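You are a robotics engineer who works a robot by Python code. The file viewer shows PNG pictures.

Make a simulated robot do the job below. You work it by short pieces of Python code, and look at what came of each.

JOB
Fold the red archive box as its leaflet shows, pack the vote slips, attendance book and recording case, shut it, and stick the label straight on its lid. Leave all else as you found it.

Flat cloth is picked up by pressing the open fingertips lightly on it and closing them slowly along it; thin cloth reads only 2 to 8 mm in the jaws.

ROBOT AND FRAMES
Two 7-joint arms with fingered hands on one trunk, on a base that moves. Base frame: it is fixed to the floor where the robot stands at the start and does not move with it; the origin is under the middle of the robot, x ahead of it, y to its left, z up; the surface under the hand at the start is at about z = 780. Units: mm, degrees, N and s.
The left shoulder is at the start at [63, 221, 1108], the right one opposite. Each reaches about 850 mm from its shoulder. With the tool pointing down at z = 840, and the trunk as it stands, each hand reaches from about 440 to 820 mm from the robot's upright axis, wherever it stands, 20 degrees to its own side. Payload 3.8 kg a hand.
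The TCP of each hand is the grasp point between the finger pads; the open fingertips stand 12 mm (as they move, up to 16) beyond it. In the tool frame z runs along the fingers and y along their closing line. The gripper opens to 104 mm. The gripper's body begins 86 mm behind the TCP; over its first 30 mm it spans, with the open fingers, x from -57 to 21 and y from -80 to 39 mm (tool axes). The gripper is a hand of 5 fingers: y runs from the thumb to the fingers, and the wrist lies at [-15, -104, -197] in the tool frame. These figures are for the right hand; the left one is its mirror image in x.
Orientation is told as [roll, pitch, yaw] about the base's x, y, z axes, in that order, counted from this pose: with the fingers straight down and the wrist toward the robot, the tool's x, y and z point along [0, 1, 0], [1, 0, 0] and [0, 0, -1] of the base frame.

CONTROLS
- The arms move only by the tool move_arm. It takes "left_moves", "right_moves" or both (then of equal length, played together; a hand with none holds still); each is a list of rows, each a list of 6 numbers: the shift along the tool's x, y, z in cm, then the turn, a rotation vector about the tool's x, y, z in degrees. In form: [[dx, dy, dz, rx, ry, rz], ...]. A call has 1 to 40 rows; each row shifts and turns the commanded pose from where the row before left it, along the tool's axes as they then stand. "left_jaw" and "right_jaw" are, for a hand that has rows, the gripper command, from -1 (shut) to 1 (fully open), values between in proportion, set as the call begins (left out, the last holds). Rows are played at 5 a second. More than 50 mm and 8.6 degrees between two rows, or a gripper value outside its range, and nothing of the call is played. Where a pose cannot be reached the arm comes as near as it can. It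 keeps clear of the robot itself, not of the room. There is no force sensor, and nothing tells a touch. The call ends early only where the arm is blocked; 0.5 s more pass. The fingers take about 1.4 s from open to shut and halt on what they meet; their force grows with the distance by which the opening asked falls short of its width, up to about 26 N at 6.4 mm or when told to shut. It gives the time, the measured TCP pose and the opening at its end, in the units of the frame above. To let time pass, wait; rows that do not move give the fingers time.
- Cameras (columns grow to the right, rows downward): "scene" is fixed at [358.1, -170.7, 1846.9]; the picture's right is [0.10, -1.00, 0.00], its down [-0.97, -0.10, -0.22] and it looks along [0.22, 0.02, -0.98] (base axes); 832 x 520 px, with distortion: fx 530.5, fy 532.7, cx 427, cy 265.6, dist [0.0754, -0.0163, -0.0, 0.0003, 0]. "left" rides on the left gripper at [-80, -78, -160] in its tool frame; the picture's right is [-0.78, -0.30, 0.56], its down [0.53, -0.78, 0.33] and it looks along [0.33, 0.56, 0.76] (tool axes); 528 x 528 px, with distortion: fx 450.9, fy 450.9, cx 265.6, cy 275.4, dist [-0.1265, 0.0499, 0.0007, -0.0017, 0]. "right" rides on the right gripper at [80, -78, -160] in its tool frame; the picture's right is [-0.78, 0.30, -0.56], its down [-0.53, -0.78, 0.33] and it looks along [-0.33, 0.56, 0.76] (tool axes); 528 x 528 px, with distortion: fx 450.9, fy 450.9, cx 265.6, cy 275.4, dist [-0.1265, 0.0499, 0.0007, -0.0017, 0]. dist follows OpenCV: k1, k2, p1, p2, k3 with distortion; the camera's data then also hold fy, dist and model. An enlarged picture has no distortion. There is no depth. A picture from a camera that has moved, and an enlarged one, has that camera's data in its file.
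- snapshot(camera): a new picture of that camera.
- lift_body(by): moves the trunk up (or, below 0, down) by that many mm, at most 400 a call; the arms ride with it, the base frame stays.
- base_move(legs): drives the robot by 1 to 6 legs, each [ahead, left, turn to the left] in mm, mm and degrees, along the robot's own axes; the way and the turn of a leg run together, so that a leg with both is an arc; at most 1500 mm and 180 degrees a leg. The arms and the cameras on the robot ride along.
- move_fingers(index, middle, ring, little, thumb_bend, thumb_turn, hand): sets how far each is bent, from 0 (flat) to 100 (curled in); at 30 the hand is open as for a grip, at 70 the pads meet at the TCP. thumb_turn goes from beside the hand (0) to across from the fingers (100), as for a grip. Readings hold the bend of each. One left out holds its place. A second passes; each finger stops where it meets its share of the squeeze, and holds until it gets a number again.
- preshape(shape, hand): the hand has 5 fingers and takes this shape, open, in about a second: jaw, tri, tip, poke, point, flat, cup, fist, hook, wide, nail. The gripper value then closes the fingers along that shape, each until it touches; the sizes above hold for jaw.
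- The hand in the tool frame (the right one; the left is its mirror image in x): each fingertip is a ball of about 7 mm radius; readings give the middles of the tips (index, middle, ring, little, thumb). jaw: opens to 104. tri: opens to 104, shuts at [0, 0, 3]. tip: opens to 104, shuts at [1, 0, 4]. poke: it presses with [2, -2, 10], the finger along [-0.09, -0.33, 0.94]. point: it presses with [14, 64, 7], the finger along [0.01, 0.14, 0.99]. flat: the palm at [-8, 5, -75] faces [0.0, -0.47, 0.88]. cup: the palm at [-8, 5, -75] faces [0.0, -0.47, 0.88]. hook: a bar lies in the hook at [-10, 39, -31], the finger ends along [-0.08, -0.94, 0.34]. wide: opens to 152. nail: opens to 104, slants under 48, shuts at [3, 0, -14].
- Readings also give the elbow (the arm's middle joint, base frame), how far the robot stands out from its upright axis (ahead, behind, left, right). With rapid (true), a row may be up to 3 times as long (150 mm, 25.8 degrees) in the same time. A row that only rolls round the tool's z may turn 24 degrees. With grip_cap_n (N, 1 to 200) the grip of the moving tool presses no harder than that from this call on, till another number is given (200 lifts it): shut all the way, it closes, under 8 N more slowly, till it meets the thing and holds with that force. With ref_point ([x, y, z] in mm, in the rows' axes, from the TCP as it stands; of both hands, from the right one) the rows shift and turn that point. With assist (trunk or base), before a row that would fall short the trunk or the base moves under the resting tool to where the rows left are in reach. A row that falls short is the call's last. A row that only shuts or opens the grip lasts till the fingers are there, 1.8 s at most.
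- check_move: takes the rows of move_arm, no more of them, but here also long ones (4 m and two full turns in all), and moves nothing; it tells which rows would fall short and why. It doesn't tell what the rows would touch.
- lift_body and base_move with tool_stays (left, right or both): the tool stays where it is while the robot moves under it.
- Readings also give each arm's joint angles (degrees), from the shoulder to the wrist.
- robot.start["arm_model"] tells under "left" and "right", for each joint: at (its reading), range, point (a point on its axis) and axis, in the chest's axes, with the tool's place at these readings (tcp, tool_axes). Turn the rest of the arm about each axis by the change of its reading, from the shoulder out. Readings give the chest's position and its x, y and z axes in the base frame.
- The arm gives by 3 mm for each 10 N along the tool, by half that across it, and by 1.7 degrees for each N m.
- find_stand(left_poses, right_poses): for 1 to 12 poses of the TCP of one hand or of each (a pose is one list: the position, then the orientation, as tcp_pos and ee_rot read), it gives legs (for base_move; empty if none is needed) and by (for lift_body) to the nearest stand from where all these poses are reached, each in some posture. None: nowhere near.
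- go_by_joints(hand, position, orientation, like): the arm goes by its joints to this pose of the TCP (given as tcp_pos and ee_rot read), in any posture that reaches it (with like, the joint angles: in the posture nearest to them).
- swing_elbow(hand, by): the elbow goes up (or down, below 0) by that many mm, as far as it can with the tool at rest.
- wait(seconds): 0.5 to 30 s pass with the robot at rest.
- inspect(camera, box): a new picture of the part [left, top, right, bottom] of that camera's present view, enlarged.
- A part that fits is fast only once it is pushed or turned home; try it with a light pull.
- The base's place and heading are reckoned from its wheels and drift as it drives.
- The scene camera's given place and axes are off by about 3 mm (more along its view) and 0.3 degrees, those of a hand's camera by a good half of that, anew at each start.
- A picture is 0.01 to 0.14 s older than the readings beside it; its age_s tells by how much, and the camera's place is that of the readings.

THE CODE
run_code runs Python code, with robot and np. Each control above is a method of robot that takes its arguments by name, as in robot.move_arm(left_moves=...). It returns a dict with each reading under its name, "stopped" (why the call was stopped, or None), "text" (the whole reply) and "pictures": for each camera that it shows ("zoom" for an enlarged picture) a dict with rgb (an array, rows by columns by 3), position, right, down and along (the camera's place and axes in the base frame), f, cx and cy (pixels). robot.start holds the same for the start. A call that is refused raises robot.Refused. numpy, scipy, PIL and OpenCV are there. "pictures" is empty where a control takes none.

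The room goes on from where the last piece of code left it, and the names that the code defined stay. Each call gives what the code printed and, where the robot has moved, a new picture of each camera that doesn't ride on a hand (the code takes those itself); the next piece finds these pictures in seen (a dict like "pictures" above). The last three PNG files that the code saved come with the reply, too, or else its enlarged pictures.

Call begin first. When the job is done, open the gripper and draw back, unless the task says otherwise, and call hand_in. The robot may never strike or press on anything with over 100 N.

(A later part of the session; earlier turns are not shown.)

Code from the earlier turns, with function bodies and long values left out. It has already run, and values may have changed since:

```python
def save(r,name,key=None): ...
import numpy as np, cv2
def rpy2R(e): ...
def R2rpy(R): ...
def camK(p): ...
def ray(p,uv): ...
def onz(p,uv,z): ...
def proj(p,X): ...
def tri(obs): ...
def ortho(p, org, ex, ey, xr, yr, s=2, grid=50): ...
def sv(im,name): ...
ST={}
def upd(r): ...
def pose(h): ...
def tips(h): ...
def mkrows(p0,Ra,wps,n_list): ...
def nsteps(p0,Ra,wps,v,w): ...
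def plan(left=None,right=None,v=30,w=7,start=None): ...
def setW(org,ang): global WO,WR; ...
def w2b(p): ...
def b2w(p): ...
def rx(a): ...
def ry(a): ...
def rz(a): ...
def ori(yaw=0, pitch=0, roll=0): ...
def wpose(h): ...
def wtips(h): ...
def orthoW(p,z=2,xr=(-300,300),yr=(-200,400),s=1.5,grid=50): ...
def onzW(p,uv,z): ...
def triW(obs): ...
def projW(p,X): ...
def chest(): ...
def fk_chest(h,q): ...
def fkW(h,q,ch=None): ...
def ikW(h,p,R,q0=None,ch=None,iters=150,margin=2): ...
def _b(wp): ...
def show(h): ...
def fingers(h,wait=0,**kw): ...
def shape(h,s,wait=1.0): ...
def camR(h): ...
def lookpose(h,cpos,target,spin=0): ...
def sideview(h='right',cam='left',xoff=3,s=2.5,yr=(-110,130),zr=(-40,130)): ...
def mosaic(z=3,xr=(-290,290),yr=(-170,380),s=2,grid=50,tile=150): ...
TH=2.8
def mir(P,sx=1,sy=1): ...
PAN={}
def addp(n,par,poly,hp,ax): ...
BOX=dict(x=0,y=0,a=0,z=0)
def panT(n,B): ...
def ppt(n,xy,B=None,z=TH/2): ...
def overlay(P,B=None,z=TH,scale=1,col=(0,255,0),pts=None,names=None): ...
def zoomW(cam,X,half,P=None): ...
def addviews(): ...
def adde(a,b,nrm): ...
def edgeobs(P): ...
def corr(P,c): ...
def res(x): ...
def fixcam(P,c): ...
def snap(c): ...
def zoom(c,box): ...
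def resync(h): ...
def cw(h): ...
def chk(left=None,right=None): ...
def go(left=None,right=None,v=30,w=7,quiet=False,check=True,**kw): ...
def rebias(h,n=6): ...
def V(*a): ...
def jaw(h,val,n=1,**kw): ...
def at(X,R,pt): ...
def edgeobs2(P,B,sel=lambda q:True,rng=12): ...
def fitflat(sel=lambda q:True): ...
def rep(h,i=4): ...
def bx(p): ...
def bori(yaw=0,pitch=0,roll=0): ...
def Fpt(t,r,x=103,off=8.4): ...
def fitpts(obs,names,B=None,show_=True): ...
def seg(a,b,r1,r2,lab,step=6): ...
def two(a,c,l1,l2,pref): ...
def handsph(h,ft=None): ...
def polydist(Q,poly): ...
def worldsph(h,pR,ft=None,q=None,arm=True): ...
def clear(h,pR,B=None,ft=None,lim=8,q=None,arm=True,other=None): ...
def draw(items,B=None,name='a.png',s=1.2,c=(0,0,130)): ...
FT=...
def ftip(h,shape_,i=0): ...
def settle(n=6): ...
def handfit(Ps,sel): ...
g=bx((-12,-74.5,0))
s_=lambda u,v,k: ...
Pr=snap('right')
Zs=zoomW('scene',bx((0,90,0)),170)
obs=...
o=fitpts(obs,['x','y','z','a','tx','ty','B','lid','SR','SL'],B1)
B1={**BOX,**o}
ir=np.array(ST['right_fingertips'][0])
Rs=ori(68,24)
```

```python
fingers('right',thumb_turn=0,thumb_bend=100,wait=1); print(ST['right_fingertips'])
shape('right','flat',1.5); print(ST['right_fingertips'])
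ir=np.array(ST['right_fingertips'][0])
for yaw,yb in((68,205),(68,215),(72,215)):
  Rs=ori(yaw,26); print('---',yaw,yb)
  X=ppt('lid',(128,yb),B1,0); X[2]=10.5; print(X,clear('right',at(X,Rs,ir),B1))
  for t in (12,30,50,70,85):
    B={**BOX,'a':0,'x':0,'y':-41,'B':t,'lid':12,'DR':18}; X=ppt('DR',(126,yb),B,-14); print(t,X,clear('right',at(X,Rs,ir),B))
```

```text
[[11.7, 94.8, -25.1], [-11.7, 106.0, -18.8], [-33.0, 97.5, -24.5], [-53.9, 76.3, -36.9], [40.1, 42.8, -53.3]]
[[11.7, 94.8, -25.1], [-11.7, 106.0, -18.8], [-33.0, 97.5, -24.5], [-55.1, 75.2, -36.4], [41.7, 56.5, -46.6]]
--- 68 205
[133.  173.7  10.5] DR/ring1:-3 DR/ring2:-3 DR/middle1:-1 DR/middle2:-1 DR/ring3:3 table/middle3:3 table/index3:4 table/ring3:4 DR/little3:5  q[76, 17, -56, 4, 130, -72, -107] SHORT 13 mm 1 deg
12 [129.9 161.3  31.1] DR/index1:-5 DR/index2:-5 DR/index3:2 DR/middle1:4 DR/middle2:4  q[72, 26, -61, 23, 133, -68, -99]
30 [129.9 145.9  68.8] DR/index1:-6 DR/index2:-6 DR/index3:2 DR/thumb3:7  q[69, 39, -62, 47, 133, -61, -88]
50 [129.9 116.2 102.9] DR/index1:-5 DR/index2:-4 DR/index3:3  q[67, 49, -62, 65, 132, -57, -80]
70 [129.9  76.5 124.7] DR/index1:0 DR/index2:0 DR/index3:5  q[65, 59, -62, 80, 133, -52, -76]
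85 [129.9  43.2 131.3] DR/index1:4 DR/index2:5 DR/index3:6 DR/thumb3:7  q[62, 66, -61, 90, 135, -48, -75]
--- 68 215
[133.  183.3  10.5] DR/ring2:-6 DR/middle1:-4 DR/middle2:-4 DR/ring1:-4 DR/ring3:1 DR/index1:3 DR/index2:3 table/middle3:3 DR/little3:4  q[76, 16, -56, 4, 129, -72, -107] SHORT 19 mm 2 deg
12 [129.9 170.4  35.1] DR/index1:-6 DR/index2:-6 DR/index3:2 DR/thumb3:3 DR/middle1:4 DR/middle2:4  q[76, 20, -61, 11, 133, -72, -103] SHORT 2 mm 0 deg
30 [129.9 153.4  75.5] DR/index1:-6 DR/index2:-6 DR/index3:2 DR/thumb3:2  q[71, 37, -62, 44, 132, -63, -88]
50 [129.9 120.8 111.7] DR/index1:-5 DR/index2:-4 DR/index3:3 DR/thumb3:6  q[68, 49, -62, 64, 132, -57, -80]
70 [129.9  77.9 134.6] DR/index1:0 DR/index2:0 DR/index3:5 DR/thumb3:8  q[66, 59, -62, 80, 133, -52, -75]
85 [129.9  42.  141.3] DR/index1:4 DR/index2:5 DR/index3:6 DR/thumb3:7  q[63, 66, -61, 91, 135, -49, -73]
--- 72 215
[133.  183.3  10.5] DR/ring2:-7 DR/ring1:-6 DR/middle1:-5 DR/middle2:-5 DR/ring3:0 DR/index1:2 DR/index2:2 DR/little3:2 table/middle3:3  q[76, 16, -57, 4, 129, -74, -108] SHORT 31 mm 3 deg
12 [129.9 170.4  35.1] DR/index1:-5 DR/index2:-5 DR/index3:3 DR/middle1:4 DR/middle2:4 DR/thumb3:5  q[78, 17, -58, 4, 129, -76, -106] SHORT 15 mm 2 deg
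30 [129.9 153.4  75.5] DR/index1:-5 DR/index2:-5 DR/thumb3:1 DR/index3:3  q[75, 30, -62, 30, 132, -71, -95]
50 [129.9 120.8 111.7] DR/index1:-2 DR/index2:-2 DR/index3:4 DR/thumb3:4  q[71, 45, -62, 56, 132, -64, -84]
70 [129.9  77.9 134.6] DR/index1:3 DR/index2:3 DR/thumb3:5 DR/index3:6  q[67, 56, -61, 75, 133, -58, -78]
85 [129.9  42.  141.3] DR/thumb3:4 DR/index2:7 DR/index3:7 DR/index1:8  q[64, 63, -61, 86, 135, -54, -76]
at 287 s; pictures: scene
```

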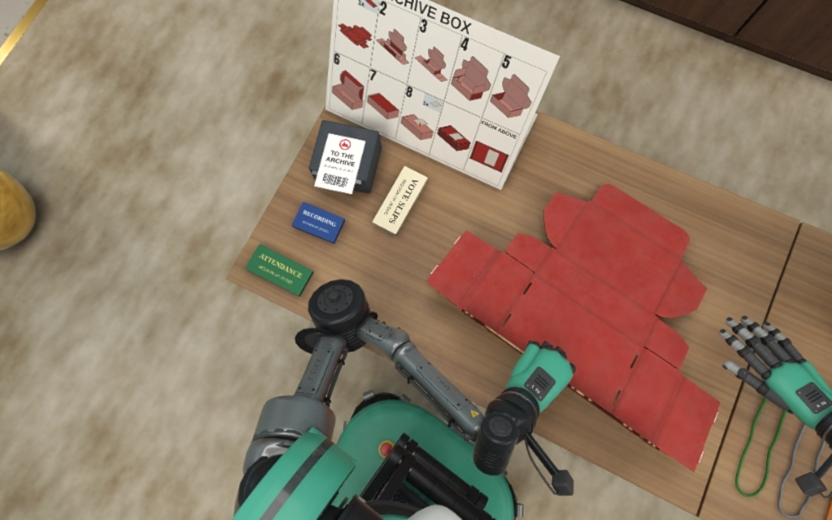

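```python
Rs=ori(68,25)
for X in((215,125,30),(200,130,11),(134,157,11)): print(clear('right',at(X,Rs,ir),B1,lim=12))
go(right=[at((215,125,30),Rs,ir)]); go(right=[at((200,130,11.5),Rs,ir),at((134,157,11.5),Rs,ir)],v=10); rep('right',0)
sv(overlay(snap('right'),B1,scale=1.5),'a.png')
go(left=(g+[-2,8,110],bori(-10,7)),v=8)
sv(overlay(zoomW('scene',bx((0,90,0)),170),B1,scale=1.5),'b.png')
```

```text
q[69, 37, -61, 29, 135, -73, -101]
table/middle3:3 table/index3:4 table/ring3:5 table/little3:6 table/thumb3:7 table/thumb2:8 table/thumb1:9 table/little2:10 table/middle2:10  q[70, 32, -61, 20, 135, -74, -105]
DR/ring1:0 DR/ring2:0 DR/middle1:3 DR/middle2:3 table/middle3:3 table/index3:4 table/ring3:5 table/little3:6 DR/ring3:7  q[73, 21, -61, 12, 133, -71, -104]
right at [287.4 107.7 -31.4] err [-1.8  0.1  1.4] rot err [-0.   0.2  0.2] q [  68.   36.  -57.   28.  132.  -74. -101.]
right at [208.  139.2 -50.4] err [-0.2 -0.4  0.9] rot err [0.  0.  0.2] q [  72.   22.  -56.   15.  128.  -71. -103.]
[-0.2 -0.4  0.9  0.   0.   0.2] [133.8 156.3  12.4] [11.7, 94.8, -25.1]
left at [ -10.6 -107.3  110.1] err [-1.8  0.7  0.1] rot err [0.  0.1 0.2] q [  62.   28.  -66.  134.   21. -105.   70.]
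at 294 s; pictures: scene, a.png, b.png
```

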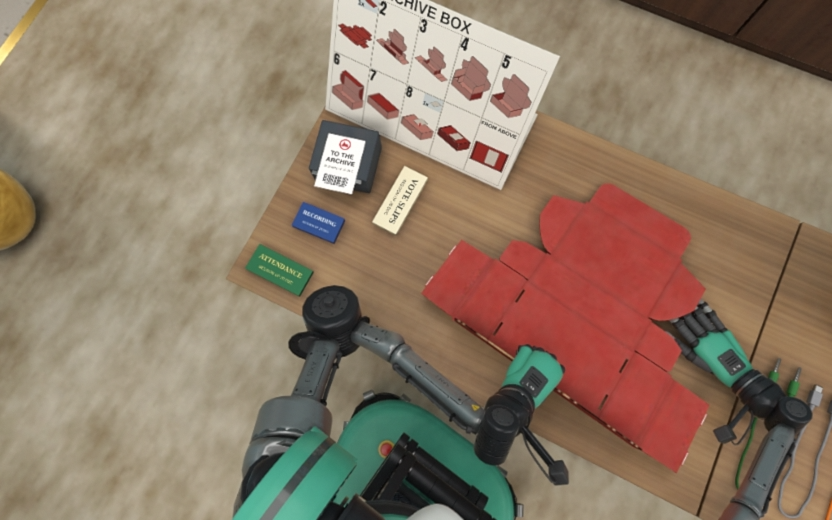

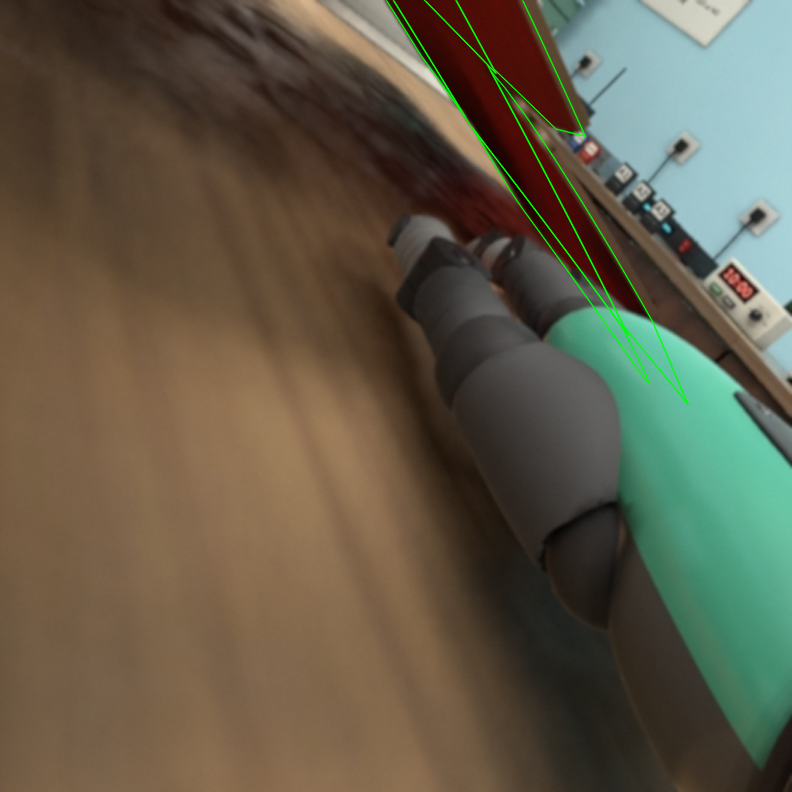

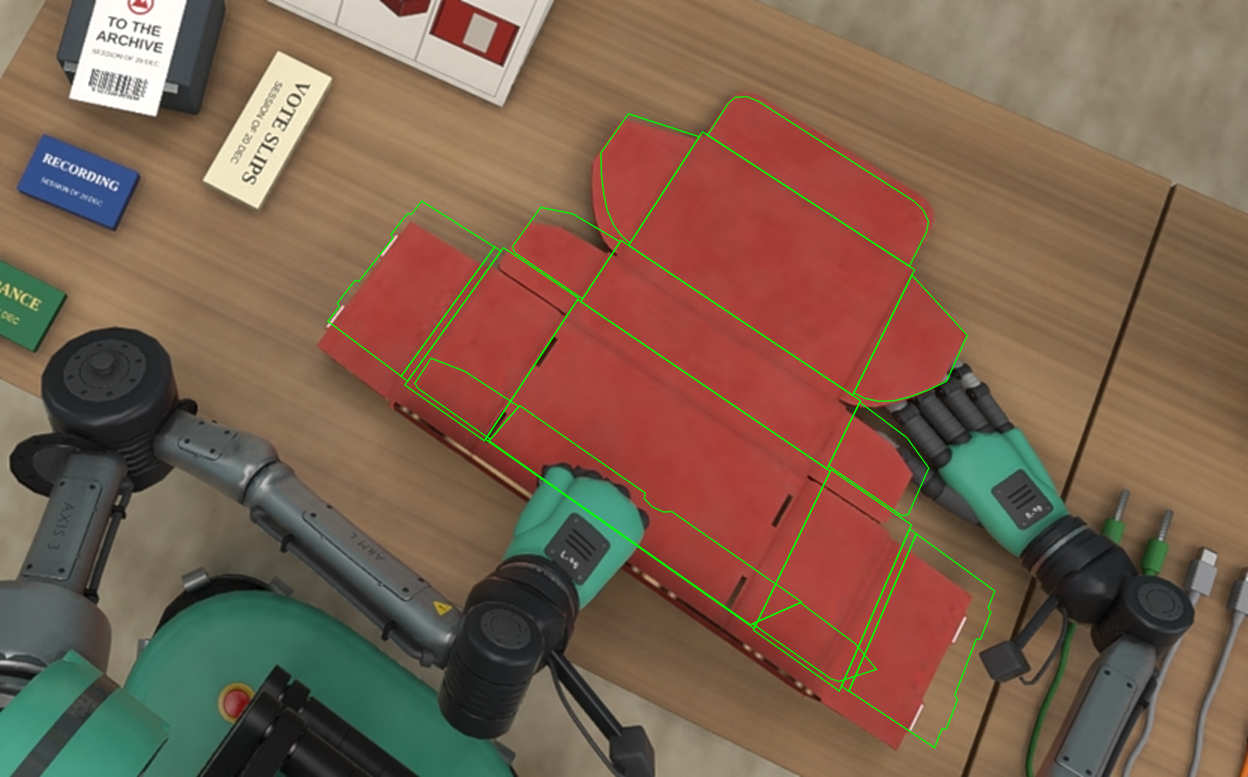

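```python
go(left=(g+[-2,2,41],bori(-10,0)),v=8)
jaw('left',0.2); upd(robot.wait(seconds=0.5))
go(left=[(g+[-2,2,110],bori(-10,5))],v=15)
jaw('left',1.0)
BOX.update(x=0,y=-41,a=0.3)
go(left=[(bx((-45,-10,110)),bori(-45)),(bx((-45,-15,90)),bori(-80))])
Zs=zoomW('scene',bx((0,90,0)),170); sv(overlay(Zs,{**BOX,'B':8},scale=1.5),'b.png')
sv(overlay(snap('left'),{**BOX,'B':8},scale=1.5),'a.png')
```

```text
left at [  -9.9 -113.    40.5] err [-1.1  0.9 -0.5] rot err [ 0.1  0.1 -0.2] q [ 56.  30. -69. 129.  20. -99.  70.]
left at [ -10.2 -114.6  110.2] err [-1.5 -0.6  0.2] rot err [-0.  -0.1 -0.2] q [  62.   28.  -65.  134.   23. -106.   70.]
left at [-44.6 -55.5  90.1] err [0.3 0.8 0.1] rot err [ 0.1 -0.2 -0.3] q [ 64.  40. -54. 108.  81. -74. -24.]
at 311 s; pictures: scene, b.png, a.png
```

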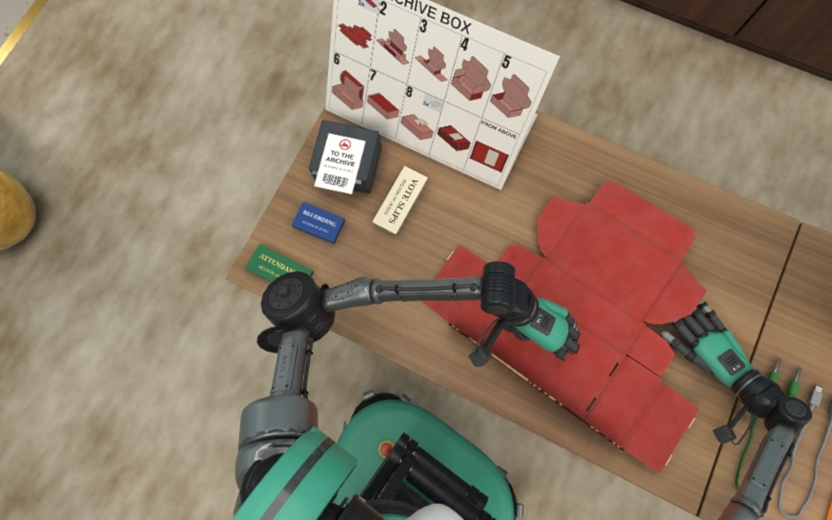

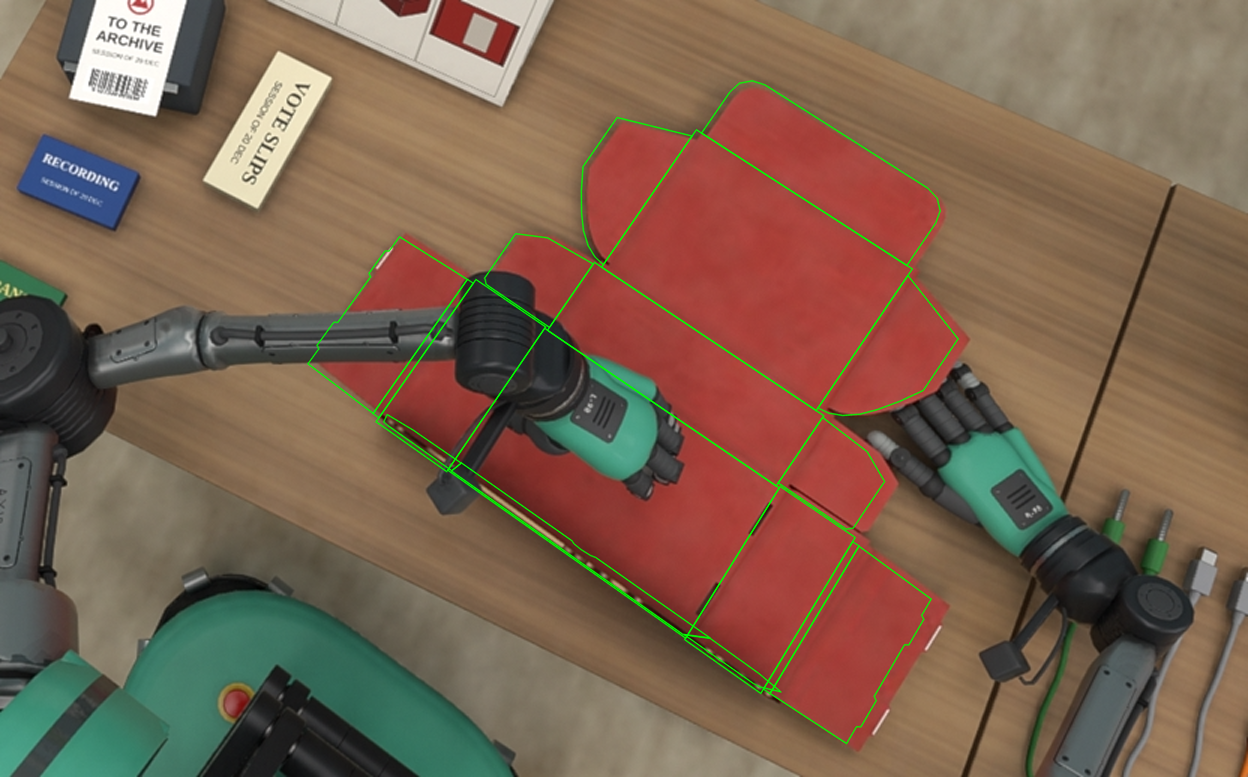

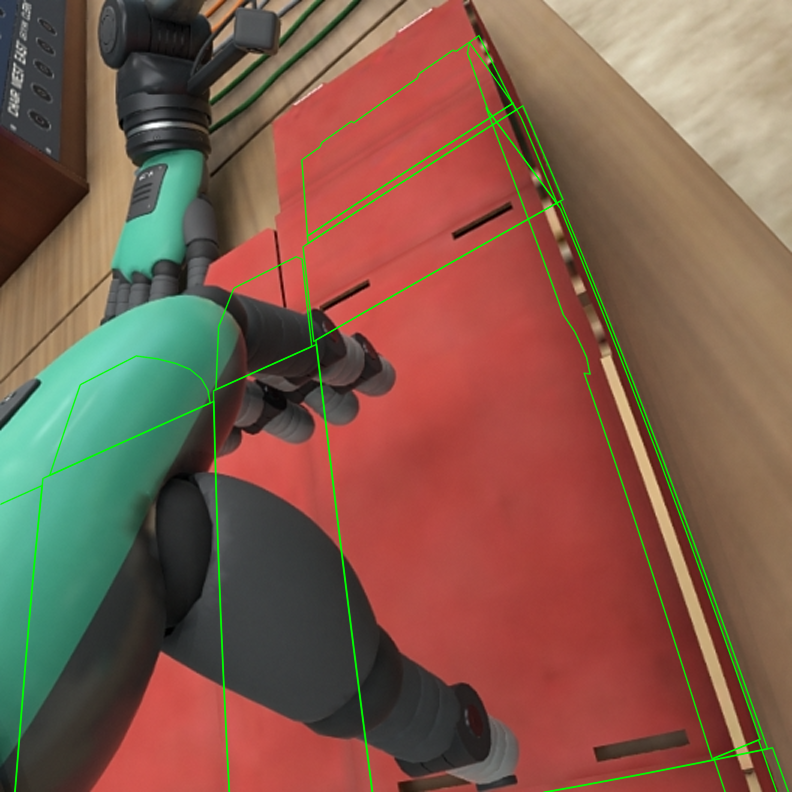

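```python
go(left=[(bx((0,-25,60)),bori(-90)),(bx((0,-25,30)),bori(-90))],v=20); go(left=(bx((0,-25,7.5)),bori(-90)),v=5)
P=fitflat(lambda q:abs(q[1])<76)
def Bst(t): 
    k=min(1,t/30); return {**BOX,'B':t,'lid':14*k,'DR':20*k}
def Bpt(t): return ppt('DR',(126,203),Bst(t),-14)
print(Bpt(12),Bpt(20))
for t in (50,70,85): print(clear('left',cw('left'),Bst(t),lim=20))
go(right=[at(Bpt(t),Rs,ir) for t in (14,20,30,40,50)],v=8); rep('right',0)
sv(overlay(zoomW('scene',bx((0,70,50)),150),Bst(50),scale=1.5),'b.png')
sv(overlay(snap('right'),Bst(50),scale=1.5),'a.png')
```

```text
left at [  0.8 -66.5  31. ] err [ 0.6 -0.5  1. ] rot err [-0.3 -0.  -0.3] q [ 62.  32. -60. 101.  80. -71. -34.]
left at [  0.6 -65.4  11.1] err [0.5 0.6 3.6] rot err [ 0.1 -0.9 -0.2] q [ 60.  32. -60. 100.  79. -68. -36.]
box [0.27, -39.73, -0.34] 44 0.11
[129.5 162.2  20.8] [130.5 156.5  43.5]
base/middle3:-6 base/index3:-5 base/thumb3:-5 table/middle3:-4 base/ring3:-3 table/index3:-3 table/thumb3:-2 table/ring3:0 base/index2:10  q[60, 32, -61, 100, 79, -69, -36]
base/middle3:-6 base/index3:-5 base/thumb3:-5 table/middle3:-4 base/ring3:-3 table/index3:-3 table/thumb3:-2 table/ring3:0 base/index2:10  q[60, 32, -61, 100, 79, -69, -36]
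base/middle3:-6 base/index3:-5 base/thumb3:-5 table/middle3:-4 base/ring3:-3 table/index3:-3 table/thumb3:-2 table/ring3:0 base/index2:10  q[60, 32, -61, 100, 79, -69, -36]
right at [204.4  94.8  38.9] err [-1.2 -1.4 -0.8] rot err [-0.4 -0.2  0.1] q [ 69.  51. -64.  67. 133. -56. -79.]
[-1.2 -1.4 -0.8 -0.4 -0.2  0.1] [128.1 113.  103.5] [11.9, 97.5, -26.2]
at 325 s; pictures: scene, b.png, a.png
```

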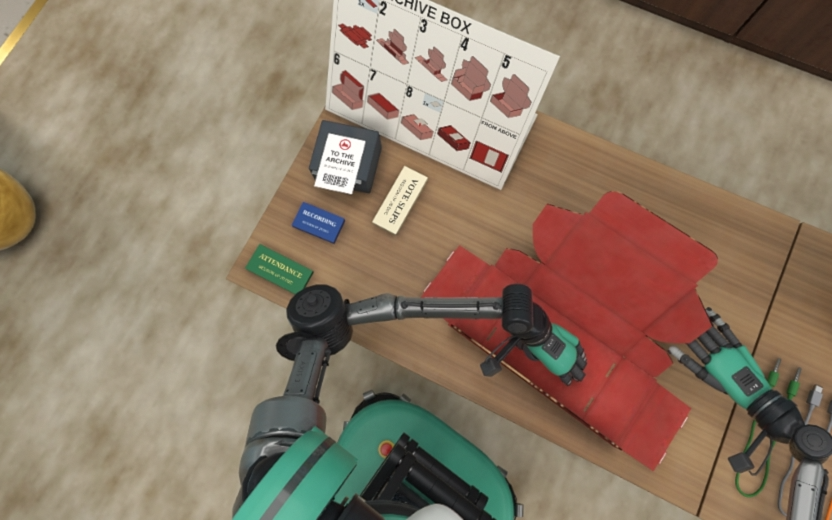

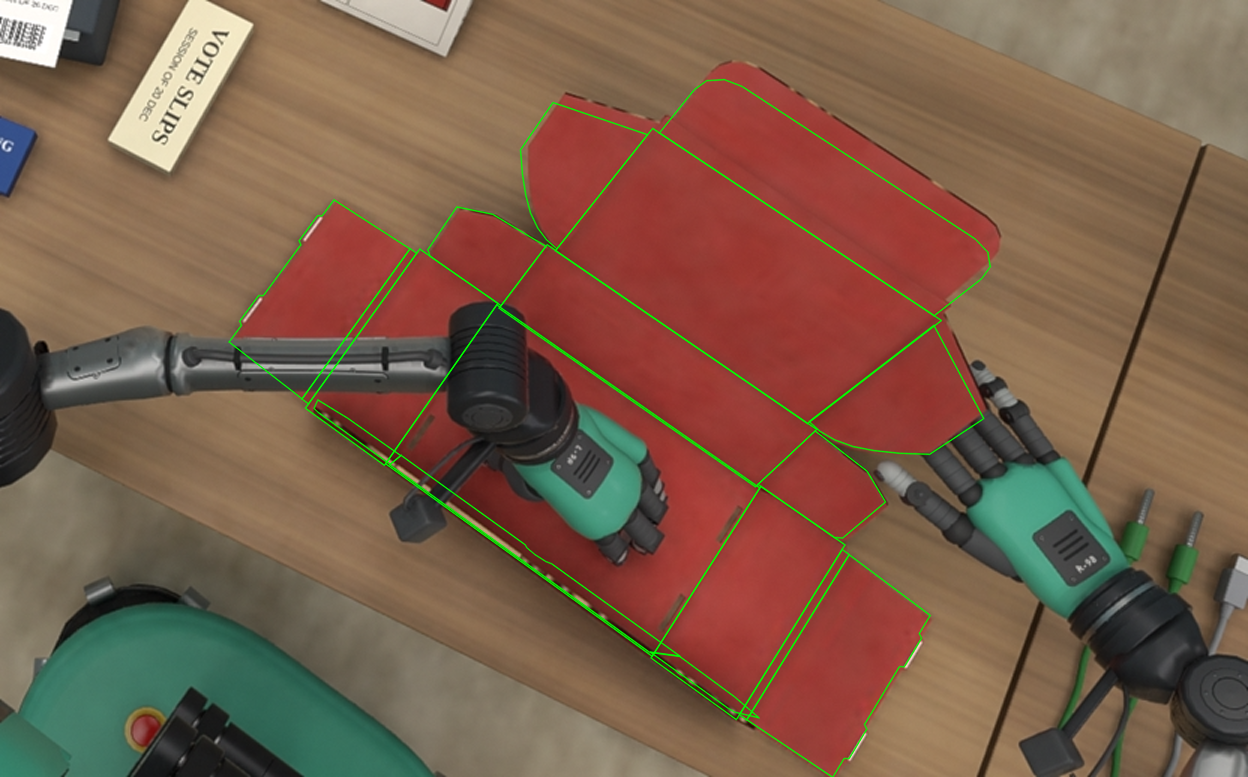

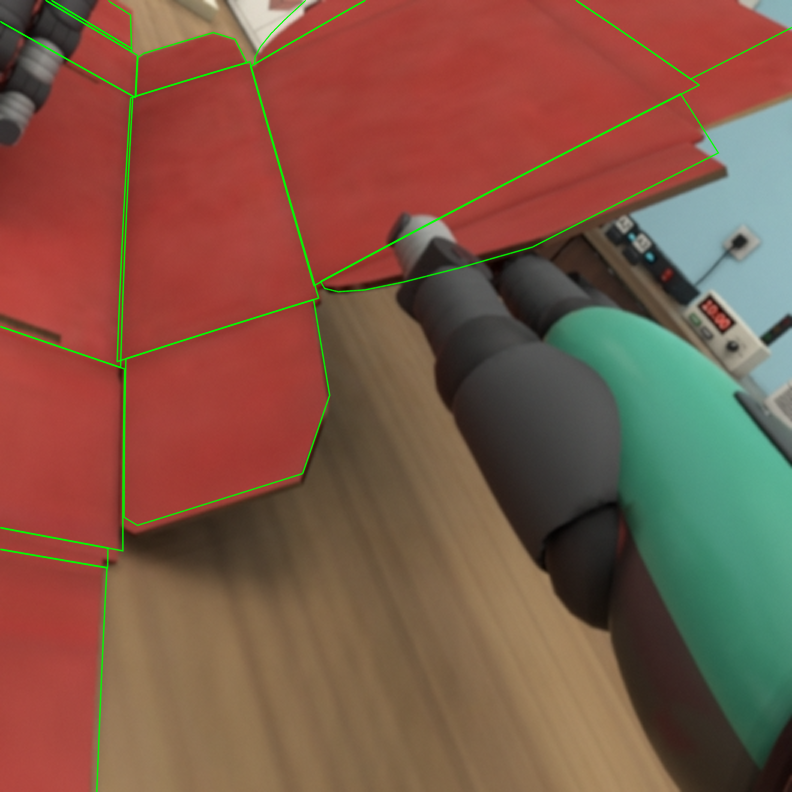

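```python
def Bst(t): 
    return {**BOX,'B':t,'lid':12,'DR':22}
for t in (85,90,95,100): print(t,[s for s in clear('left',cw('left'),Bst(t),lim=25).split() if s[:3] in('lid','DL/','T/w','T/f')], clear('right',at(Bpt(t),Rs,ir),Bst(t)))
X,r_,lab,_=worldsph('left',cw('left'))
def mind(h,pR,B,names,ft=None):
    X,r,lab,_=worldsph(h,pR,ft); o={}
    for n in names:
        R,t=panT(n,B); Q=(X-t)@R; d=np.hypot(polydist(Q[:,:2],PAN[n]['poly']),Q[:,2]-TH/2)-r-TH/2; o[n]=(round(d.min()),str(lab[d.argmin()]))
    return o
for t in (85,90,95,100): print(t,mind('left',cw('left'),Bst(t),['lid','DL','T','B']))
go(right=[at(Bpt(t),Rs,ir) for t in (60,70,80,88)],v=8); rep('right',0)
sv(overlay(zoomW('scene',bx((0,70,50)),150),Bst(88),scale=1.5),'b.png')
sv(overlay(snap('right'),Bst(88),scale=1.5),'a.png')
```

```text
85 [] DR/thumb3:4 DR/index1:7 DR/index2:7 DR/index3:7  q[64, 66, -63, 90, 135, -48, -74]
90 [] DR/thumb3:4 DR/index3:7 DR/index2:8  q[63, 68, -63, 93, 135, -47, -74]
95 ['T/wrist:-8', 'lid/wrist:-8', 'DL/wrist:-7'] DR/thumb3:2 DR/index3:7  q[61, 71, -63, 96, 136, -46, -74]
100 ['T/wrist:-27', 'lid/wrist:-27', 'DL/wrist:-25', 'T/fore:-11', 'lid/fore:-11', 'DL/fore:-9'] DR/thumb3:1 DR/index3:7  q[60, 72, -63, 99, 137, -45, -75]
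85 {'lid': (30, 'wrist'), 'DL': (30, 'wrist'), 'T': (31, 'wrist'), 'B': (52, 'little3')}
90 {'lid': (12, 'wrist'), 'DL': (12, 'wrist'), 'T': (12, 'wrist'), 'B': (47, 'little1')}
95 {'lid': (-8, 'wrist'), 'DL': (-7, 'wrist'), 'T': (-8, 'wrist'), 'B': (40, 'little1')}
100 {'lid': (-27, 'wrist'), 'DL': (-25, 'wrist'), 'T': (-27, 'wrist'), 'B': (34, 'little1')}
right at [205.2  17.5  67.9] err [-0.3 -0.9  1.3] rot err [-0.3 -0.1  0.1] q [ 64.  68. -64.  92. 135. -47. -74.]
[-0.3 -0.9  1.3 -0.3 -0.1  0.1] [128.9  35.7 132.7] [11.9, 97.5, -26.2]
at 332 s; pictures: scene, b.png, a.png
```

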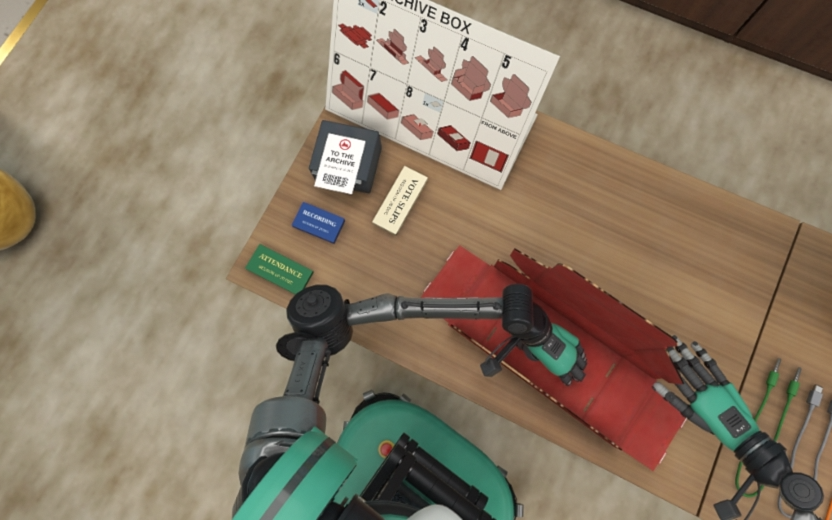

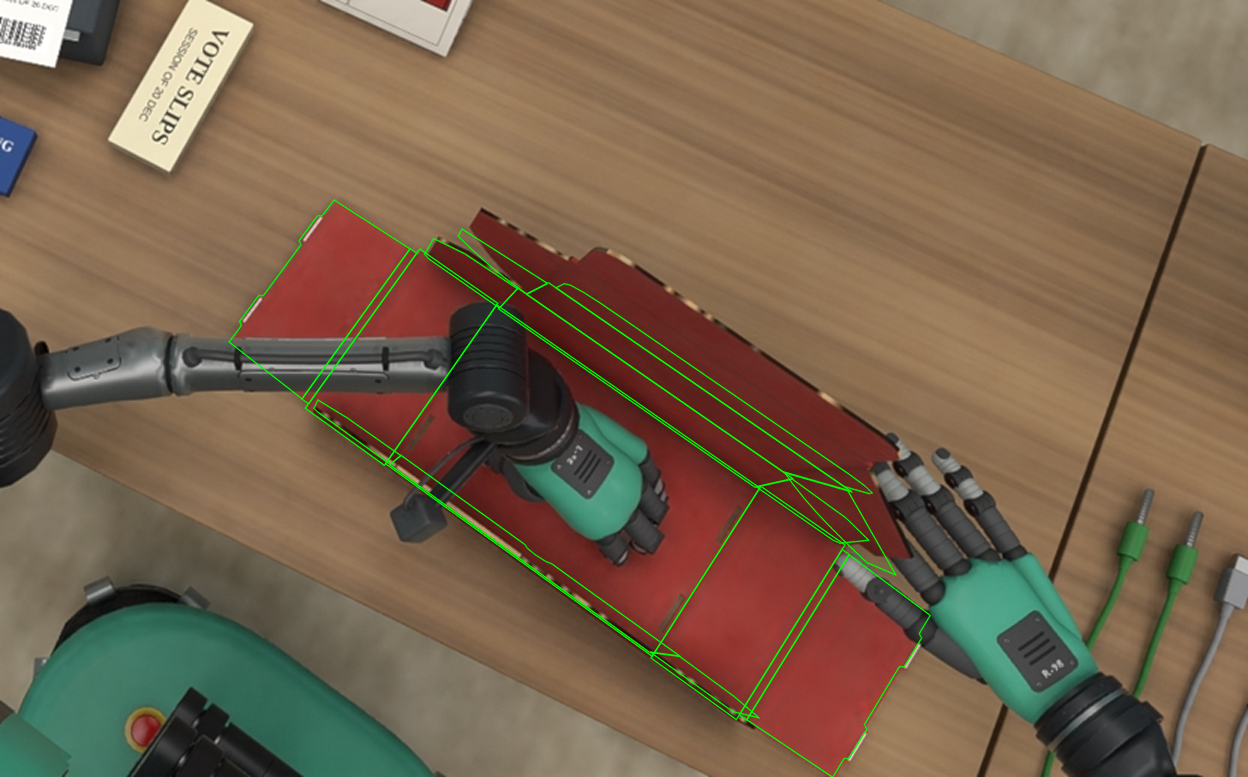

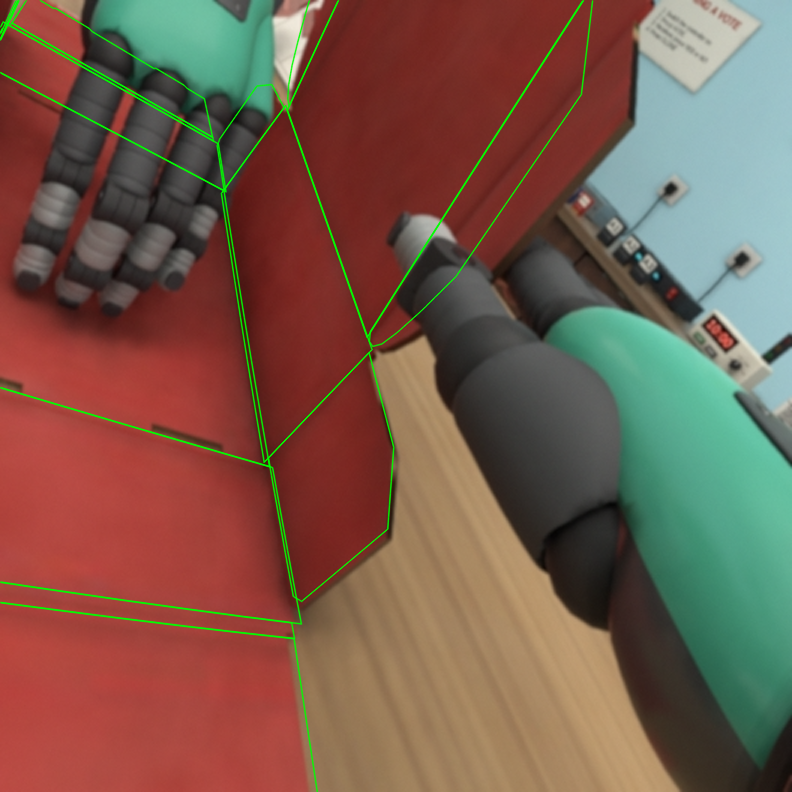

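```python
go(right=[at(Bpt(t),Rs,ir) for t in (93,97)],v=8)
go(right=[at(Bpt(t),Rs,ir) for t in (88,78,68,58,50,44)],v=10)
go(right=at(Bpt(44)+[90,-20,10],Rs,ir),v=15)
Zs=zoomW('scene',bx((0,70,50)),150); Bq={**BOX,'B':58}; sv(overlay(Zs,Bq,scale=1.5),'b.png')
Pr=snap('right'); sv(overlay(Pr,Bq,scale=1.5),'a.png')
```

```text
right at [204.2  -2.3  64.9] err [-1.1 -0.6 -0.2] rot err [-0.2  0.1  0. ] q [ 61.  71. -63.  97. 136. -45. -74.]
right at [206.2 106.8  30.5] err [ 0.2 -0.3  0.4] rot err [ 0.1 -0.   0.2] q [ 69.  47. -64.  61. 133. -58. -82.]
right at [296.9  86.9  40. ] err [ 0.9 -0.2 -0.1] rot err [ 0.1 -0.   0.2] q [ 68.  53. -61.  56. 136. -68. -88.]
at 345 s; pictures: scene, b.png, a.png
```

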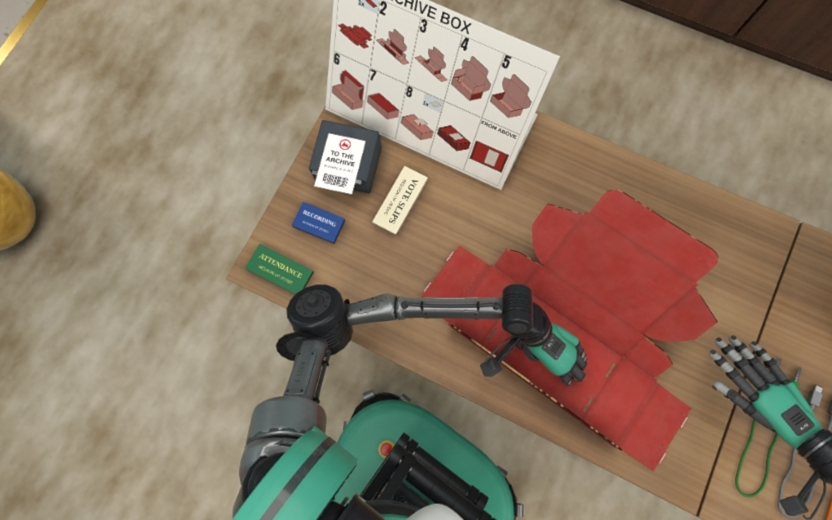

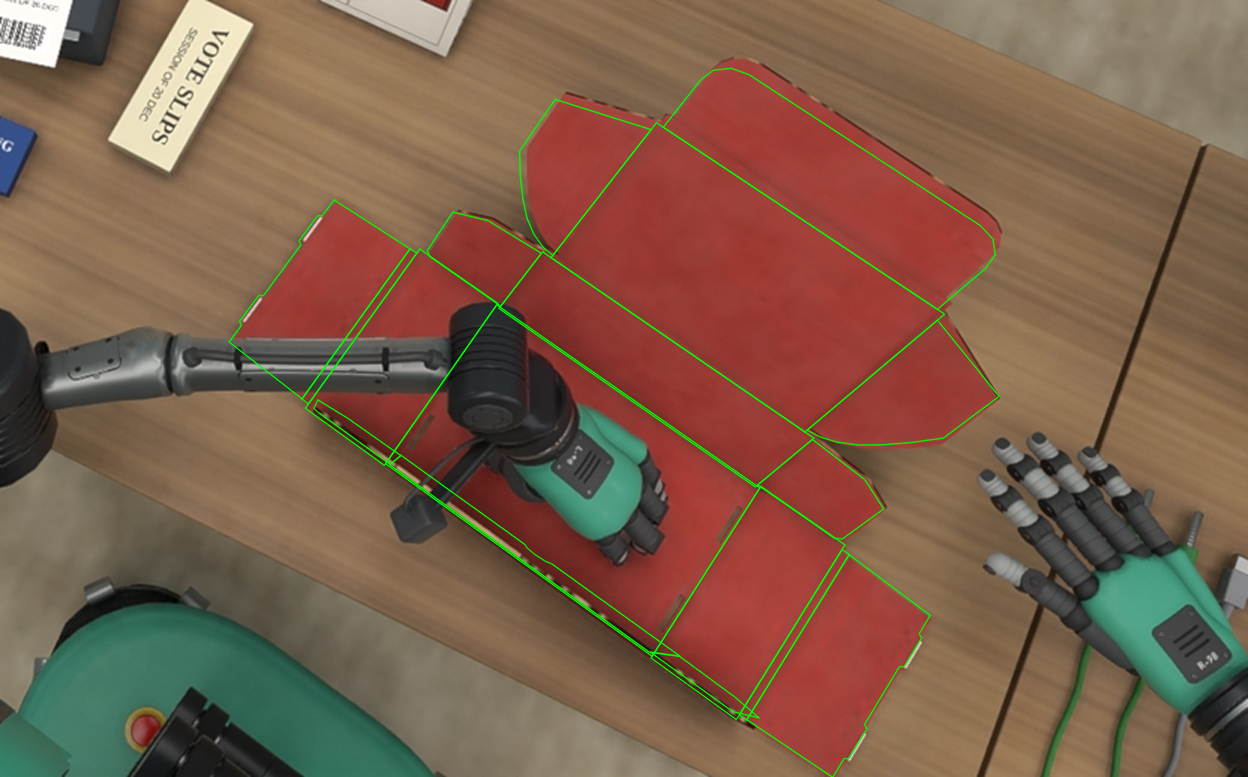

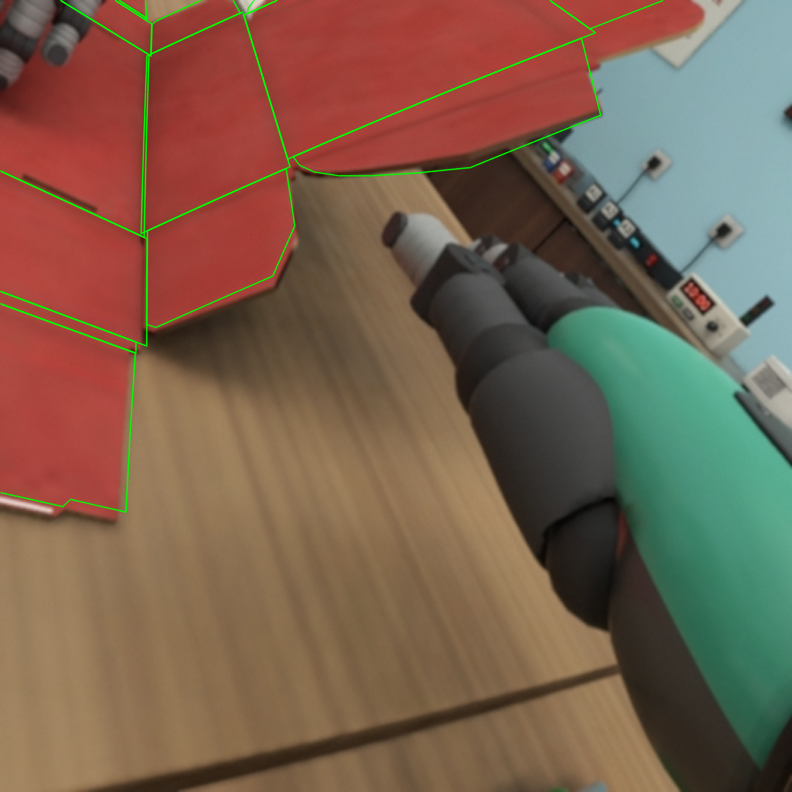

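```python
BOX.update(B=56.5,lid=-1,DR=5)
def S2(u):
    # u<1 elastic loading, then degrees of the wall
    if u<=1: return {**BOX,'B':56.5+38*u,'lid':-1+23*u,'T':3*u}
    return {**BOX,'B':u,'lid':22+(u-94.5)*0.08,'T':3}
def hookpose(B,yaw,pitch,x=-20,ov=20,tip=None):
    R=bori(yaw,pitch); E=ppt('T',(x,363),B); u=E-ppt('T',(x,353),B); u/=np.linalg.norm(u)
    f=R@V(-0.09,-0.33,0.94); f[0]=0; f/=np.linalg.norm(f); n=V(0,-f[2],f[1])
    X1=E+ov*f+9.5*n; X2=ppt('T',(x,363-ov),B,-7)
    af=np.arctan2(-f[2],-f[1]); au=np.arctan2(u[2],u[1])
    return at(X1 if au<af else X2,R,ftip('right','poke') if tip is None else tip)
path=[(0,30,10),(0.25,35,10),(0.5,45,10),(0.75,55,5),(1,65,0),(105,72,0),(115,78,0),(125,82,0),(132,85,0)]
HL=(bx((-216,-28,7.5)),bori(-85))
ftl=[[6,43,3],[-11,43,4],[-28,44,0],[-43,43,-13],[0,-43,2]]
oth=worldsph('left',HL,ftl)
q=[70,50,-60,80,90,-70,0]
for u,ya,pi in path:
    B=S2(u); pR=hookpose(B,ya,pi); q=ikW('right',*pR,q)[0]
    print(u,pR[0],clear('right',pR,B,FT['poke'],q=q,other=oth),mind('left',HL,B,['DL','eBL','eFL'],ftl))
print(clear('left',HL,BOX,ftl))
```

```text
0 [-15.2 205.5 221.4] T/thumb2:-3 T/thumb3:-2 T/index2:0 T/index3:1 T/middle2:7 T/middle3:7  q[96, 11, -65, 54, 64, -60, 11] {'DL': (109, 'little1'), 'eBL': (53, 'little3'), 'eFL': (29, 'index1')}
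0.25 [-15.7 143.8 253.4] T/thumb2:-2 T/thumb3:-1 T/index2:0 T/index3:1  q[96, 21, -64, 74, 66, -67, 16] {'DL': (94, 'palm'), 'eBL': (52, 'little3'), 'eFL': (29, 'index1')}
0.5 [-16.2  75.9 269. ] T/index2:-1 T/index3:-1 T/thumb2:-1 T/thumb3:-1  q[94, 28, -60, 90, 72, -70, 13] {'DL': (75, 'palm'), 'eBL': (51, 'little3'), 'eFL': (29, 'index1')}
0.75 [-17.   12.3 269.8] T/thumb2:-6 T/thumb3:-6 T/index3:0 T/index2:4  q[94, 31, -59, 98, 80, -76, 9] {'DL': (55, 'palm'), 'eBL': (50, 'little3'), 'eFL': (29, 'index1')}
1 [-18.  -49.3 254.6] T/index3:0 T/thumb2:0 T/thumb3:1 T/index2:8  q[92, 33, -59, 106, 86, -81, 6] {'DL': (35, 'palm'), 'eBL': (43, 'little1'), 'eFL': (29, 'index1')}
105 [-18.5 -95.5 232.8] T/index3:0 T/thumb2:5 T/thumb3:6  q[88, 36, -58, 115, 88, -79, 4] {'DL': (21, 'palm'), 'eBL': (33, 'little1'), 'eFL': (29, 'index1')}
115 [ -19.  -134.8  204.1] T/index3:0  q[84, 39, -59, 122, 88, -77, 2] {'DL': (13, 'palm'), 'eBL': (23, 'little1'), 'eFL': (29, 'index1')}
125 [ -19.4 -168.1  168.7] T/index3:0  q[80, 42, -61, 129, 85, -74, 1] {'DL': (3, 'middle1'), 'eBL': (14, 'little2'), 'eFL': (29, 'index1')}
132 [ -19.7 -187.3  140.6] T/index3:0  q[76, 43, -64, 132, 83, -71, -1] {'DL': (0, 'index1'), 'eBL': (9, 'little2'), 'eFL': (29, 'index1')}
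SL/middle3:-6 SL/index3:-5 IL/thumb3:-4 table/middle3:-4 SL/ring3:-2 table/index3:-2 table/thumb3:-2 table/ring3:0  q[50, 62, -48, 104, 99, -68, -58]
at 345 s; pictures: none, as the robot has not moved
```

```python
go(left=[(bx((0,-25,100)),bori(-90)),(bx((-221,-34,100)),bori(-85))],right=(V(290,40,200),ori(50,10)))
jaw('left',0.55); shape('right','poke',1.5); fingers('right',thumb_turn=0,thumb_bend=0,wait=1); print(ST['right_fingertips'],ST['left_fingertips'])
go(left=(bx((-219,-34,25)),bori(-85))); go(left=(bx((-219,-34,7)),bori(-85)),v=5)
ir=np.array(ST['right_fingertips'][0])
for u,ya,pi in path:
    B=S2(u); pR=hookpose(B,ya,pi,-20,18,ir); print(u,clear('right',pR,B),mind('left',cw('left'),B,['DL','eBL']))
p0,R0_=hookpose(S2(0),30,10,-20,18,ir)
print(chk(right=[(V(200,60,330),ori(40,15)),(p0+[0,18,80],R0_),(p0+[0,18,0],R0_)]))
P=fitflat(lambda q:abs(q[1])<76)
```

```text
Traceback (most recent call last):
  File "code51", line 2, in <module>
    go(left=[(bx((0,-25,100)),bori(-90)),(bx((-221,-34,100)),bori(-85))],right=(V(290,40,200),ori(50,10)))
    ~~^^^^^^^^^^^^^^^^^^^^^^^^^^^^^^^^^^^^^^^^^^^^^^^^^^^^^^^^^^^^^^^^^^^^^^^^^^^^^^^^^^^^^^^^^^^^^^^^^^^^
  File "code17", line 35, in go
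    t=chk(left,right)
  File "code17", line 30, in chk
    rows,H=plan(_b(left),_b(right),45,8,CMD)
           ~~~~^^^^^^^^^^^^^^^^^^^^^^^^^^^^^
AssertionError
at 345 s; pictures: none, as the robot has not moved
```

```python
go(left=[(bx((0,-25,100)),bori(-90)),(bx((-219,-34,100)),bori(-85))],right=[(V(300,60,100),ori(60,20)),(V(290,40,200),ori(50,10))])
jaw('left',0.55); shape('right','poke',1.5); fingers('right',thumb_turn=0,thumb_bend=0,wait=1); print(ST['right_fingertips'],ST['left_fingertips'])
go(left=(bx((-219,-34,25)),bori(-85))); go(left=(bx((-219,-34,7)),bori(-85)),v=5)
ir=np.array(ST['right_fingertips'][0])
for u,ya,pi in path:
    B=S2(u); pR=hookpose(B,ya,pi,-20,18,ir); print(u,clear('right',pR,B),mind('left',cw('left'),B,['DL','eBL']))
p0,R0_=hookpose(S2(0),30,10,-20,18,ir)
print(chk(right=[(V(200,60,330),ori(40,15)),(p0+[0,18,80],R0_),(p0+[0,18,0],R0_)]))
P=fitflat(lambda q:abs(q[1])<76)
```

```text
left at [-219.2  -72.7  101.7] err [-0.3 -0.2  1.7] rot err [-0.   0.2 -0.1] q [ 54.  65. -40. 110. 103. -78. -51.]
right at [288.3  39.3 200.1] err [-1.7 -0.7  0.1] rot err [-0.1 -0.2  0.1] q [ 85.  73. -63.  94. 111. -62. -34.]
[[2.5, -2.8, 1.6], [-9.1, -4.1, -46.9], [-24.6, -8.0, -55.5], [-36.9, -8.4, -61.7], [67.9, -73.6, -27.6]] [[-6.4, 47.2, 3.9], [10.7, 47.0, 4.0], [27.3, 49.0, -0.1], [42.6, 47.2, -13.9], [0.3, -47.3, 3.5]]
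left at [-220.5  -72.7   25.7] err [-1.6 -0.3  0.7] rot err [-0.1  0.3 -0.1] q [ 48.  64. -45. 106.  99. -70. -57.]
left at [-218.6  -72.2   13.3] err [0.4 0.3 6.3] rot err [ 0.3 -0.6 -0.2] q [ 47.  63. -45. 105.  99. -68. -59.]
0 T/index2:1 T/index3:1  q[101, 12, -75, 52, 73, -56, 12] {'DL': (115, 'little1'), 'eBL': (58, 'little3')}
0.25 T/index2:1 T/index3:1  q[102, 22, -74, 73, 73, -61, 17] {'DL': (101, 'palm'), 'eBL': (58, 'little3')}
0.5 T/index2:0 T/index3:0  q[102, 31, -72, 89, 79, -63, 15] {'DL': (82, 'palm'), 'eBL': (57, 'little3')}
0.75 T/index3:0 T/index2:4  q[102, 34, -70, 97, 87, -69, 10] {'DL': (61, 'palm'), 'eBL': (56, 'little3')}
1 T/index3:0 T/index2:8  q[101, 36, -69, 105, 92, -73, 6] {'DL': (40, 'palm'), 'eBL': (49, 'little1')}
105 T/index3:0  q[98, 39, -69, 115, 93, -71, 4] {'DL': (25, 'palm'), 'eBL': (39, 'little1')}
115 T/index3:0  q[94, 42, -70, 122, 93, -69, 3] {'DL': (16, 'palm'), 'eBL': (29, 'little1')}
125 T/index3:0  q[90, 44, -72, 129, 89, -66, 2] {'DL': (5, 'middle1'), 'eBL': (20, 'little2')}
132 T/index3:0  q[86, 46, -74, 132, 86, -64, 0] {'DL': (1, 'middle1'), 'eBL': (15, 'little2')}
every row is in reach
box [1.97, -40.49, -0.55] 47 0.18
at 359 s; pictures: scene, 538_zoom.png
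```

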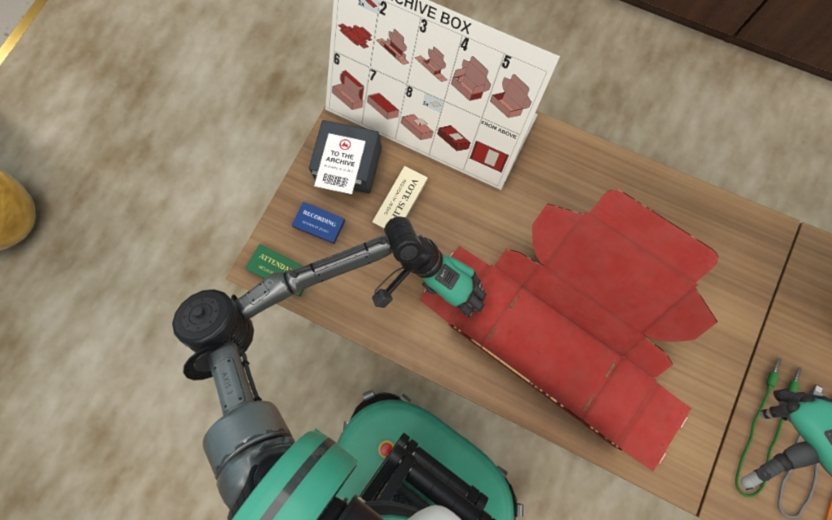

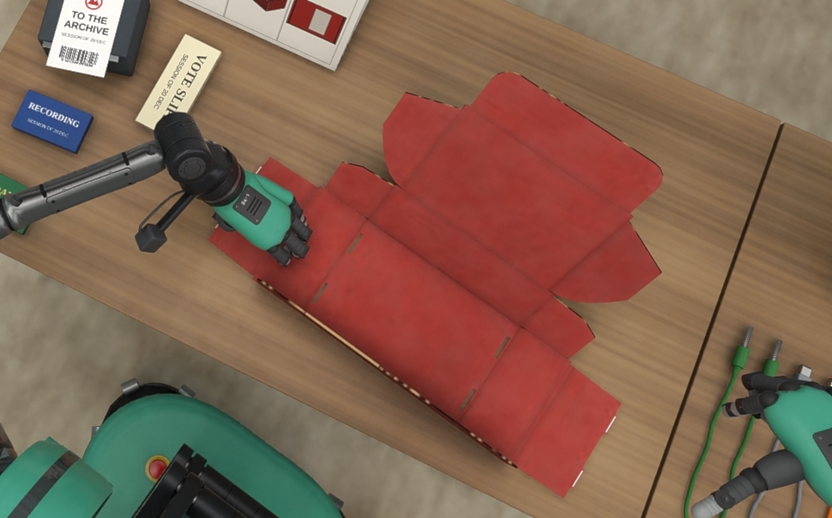

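```python
fingers('right',thumb_turn=0,thumb_bend=0,wait=0.5); print(ST['right_fingertips'])
go(right=[(V(200,60,330),ori(40,15)),(p0+[0,18,80],R0_)]); go(right=(p0+[0,18,0],R0_),v=15)
sv(overlay(snap('right'),scale=1.5),'a.png')
def hp(u,ov=18):
    us=[p[0] for p in path]; return hookpose(S2(u),np.interp(u,us,[p[1] for p in path]),np.interp(u,us,[p[2] for p in path]),-30,ov,ir)
go(right=[hp(u) for u in (0,0.12,0.25,0.37,0.5)],v=12)
sv(overlay(zoomW('scene',bx((0,40,80)),150),S2(0.5),scale=1.5),'b.png')
sv(overlay(snap('right'),S2(0.5),scale=1.5),'c.png')
```

```text
[[2.5, -2.8, 1.6], [-9.1, -4.1, -46.9], [-24.6, -8.0, -55.5], [-36.9, -8.4, -61.7], [107.1, -45.9, -89.4]]
right at [-17.5 225.6 302.8] err [-0.1 -1.2  0.5] rot err [-0.1 -0.2  0.1] q [111.   0. -72.  29.  80. -61.  -1.]
right at [-17.5 226.7 221.1] err [-0.2 -0.1 -1.2] rot err [ 0.1 -0.   0.1] q [103.   8. -77.  43.  77. -54.   6.]
right at [-26.5  76.9 268.7] err [ 0.4 -1.  -1.2] rot err [ 0.3 -0.  -0. ] q [104.  30. -75.  88.  80. -61.  16.]
at 371 s; pictures: scene, a.png, b.png, c.png
```

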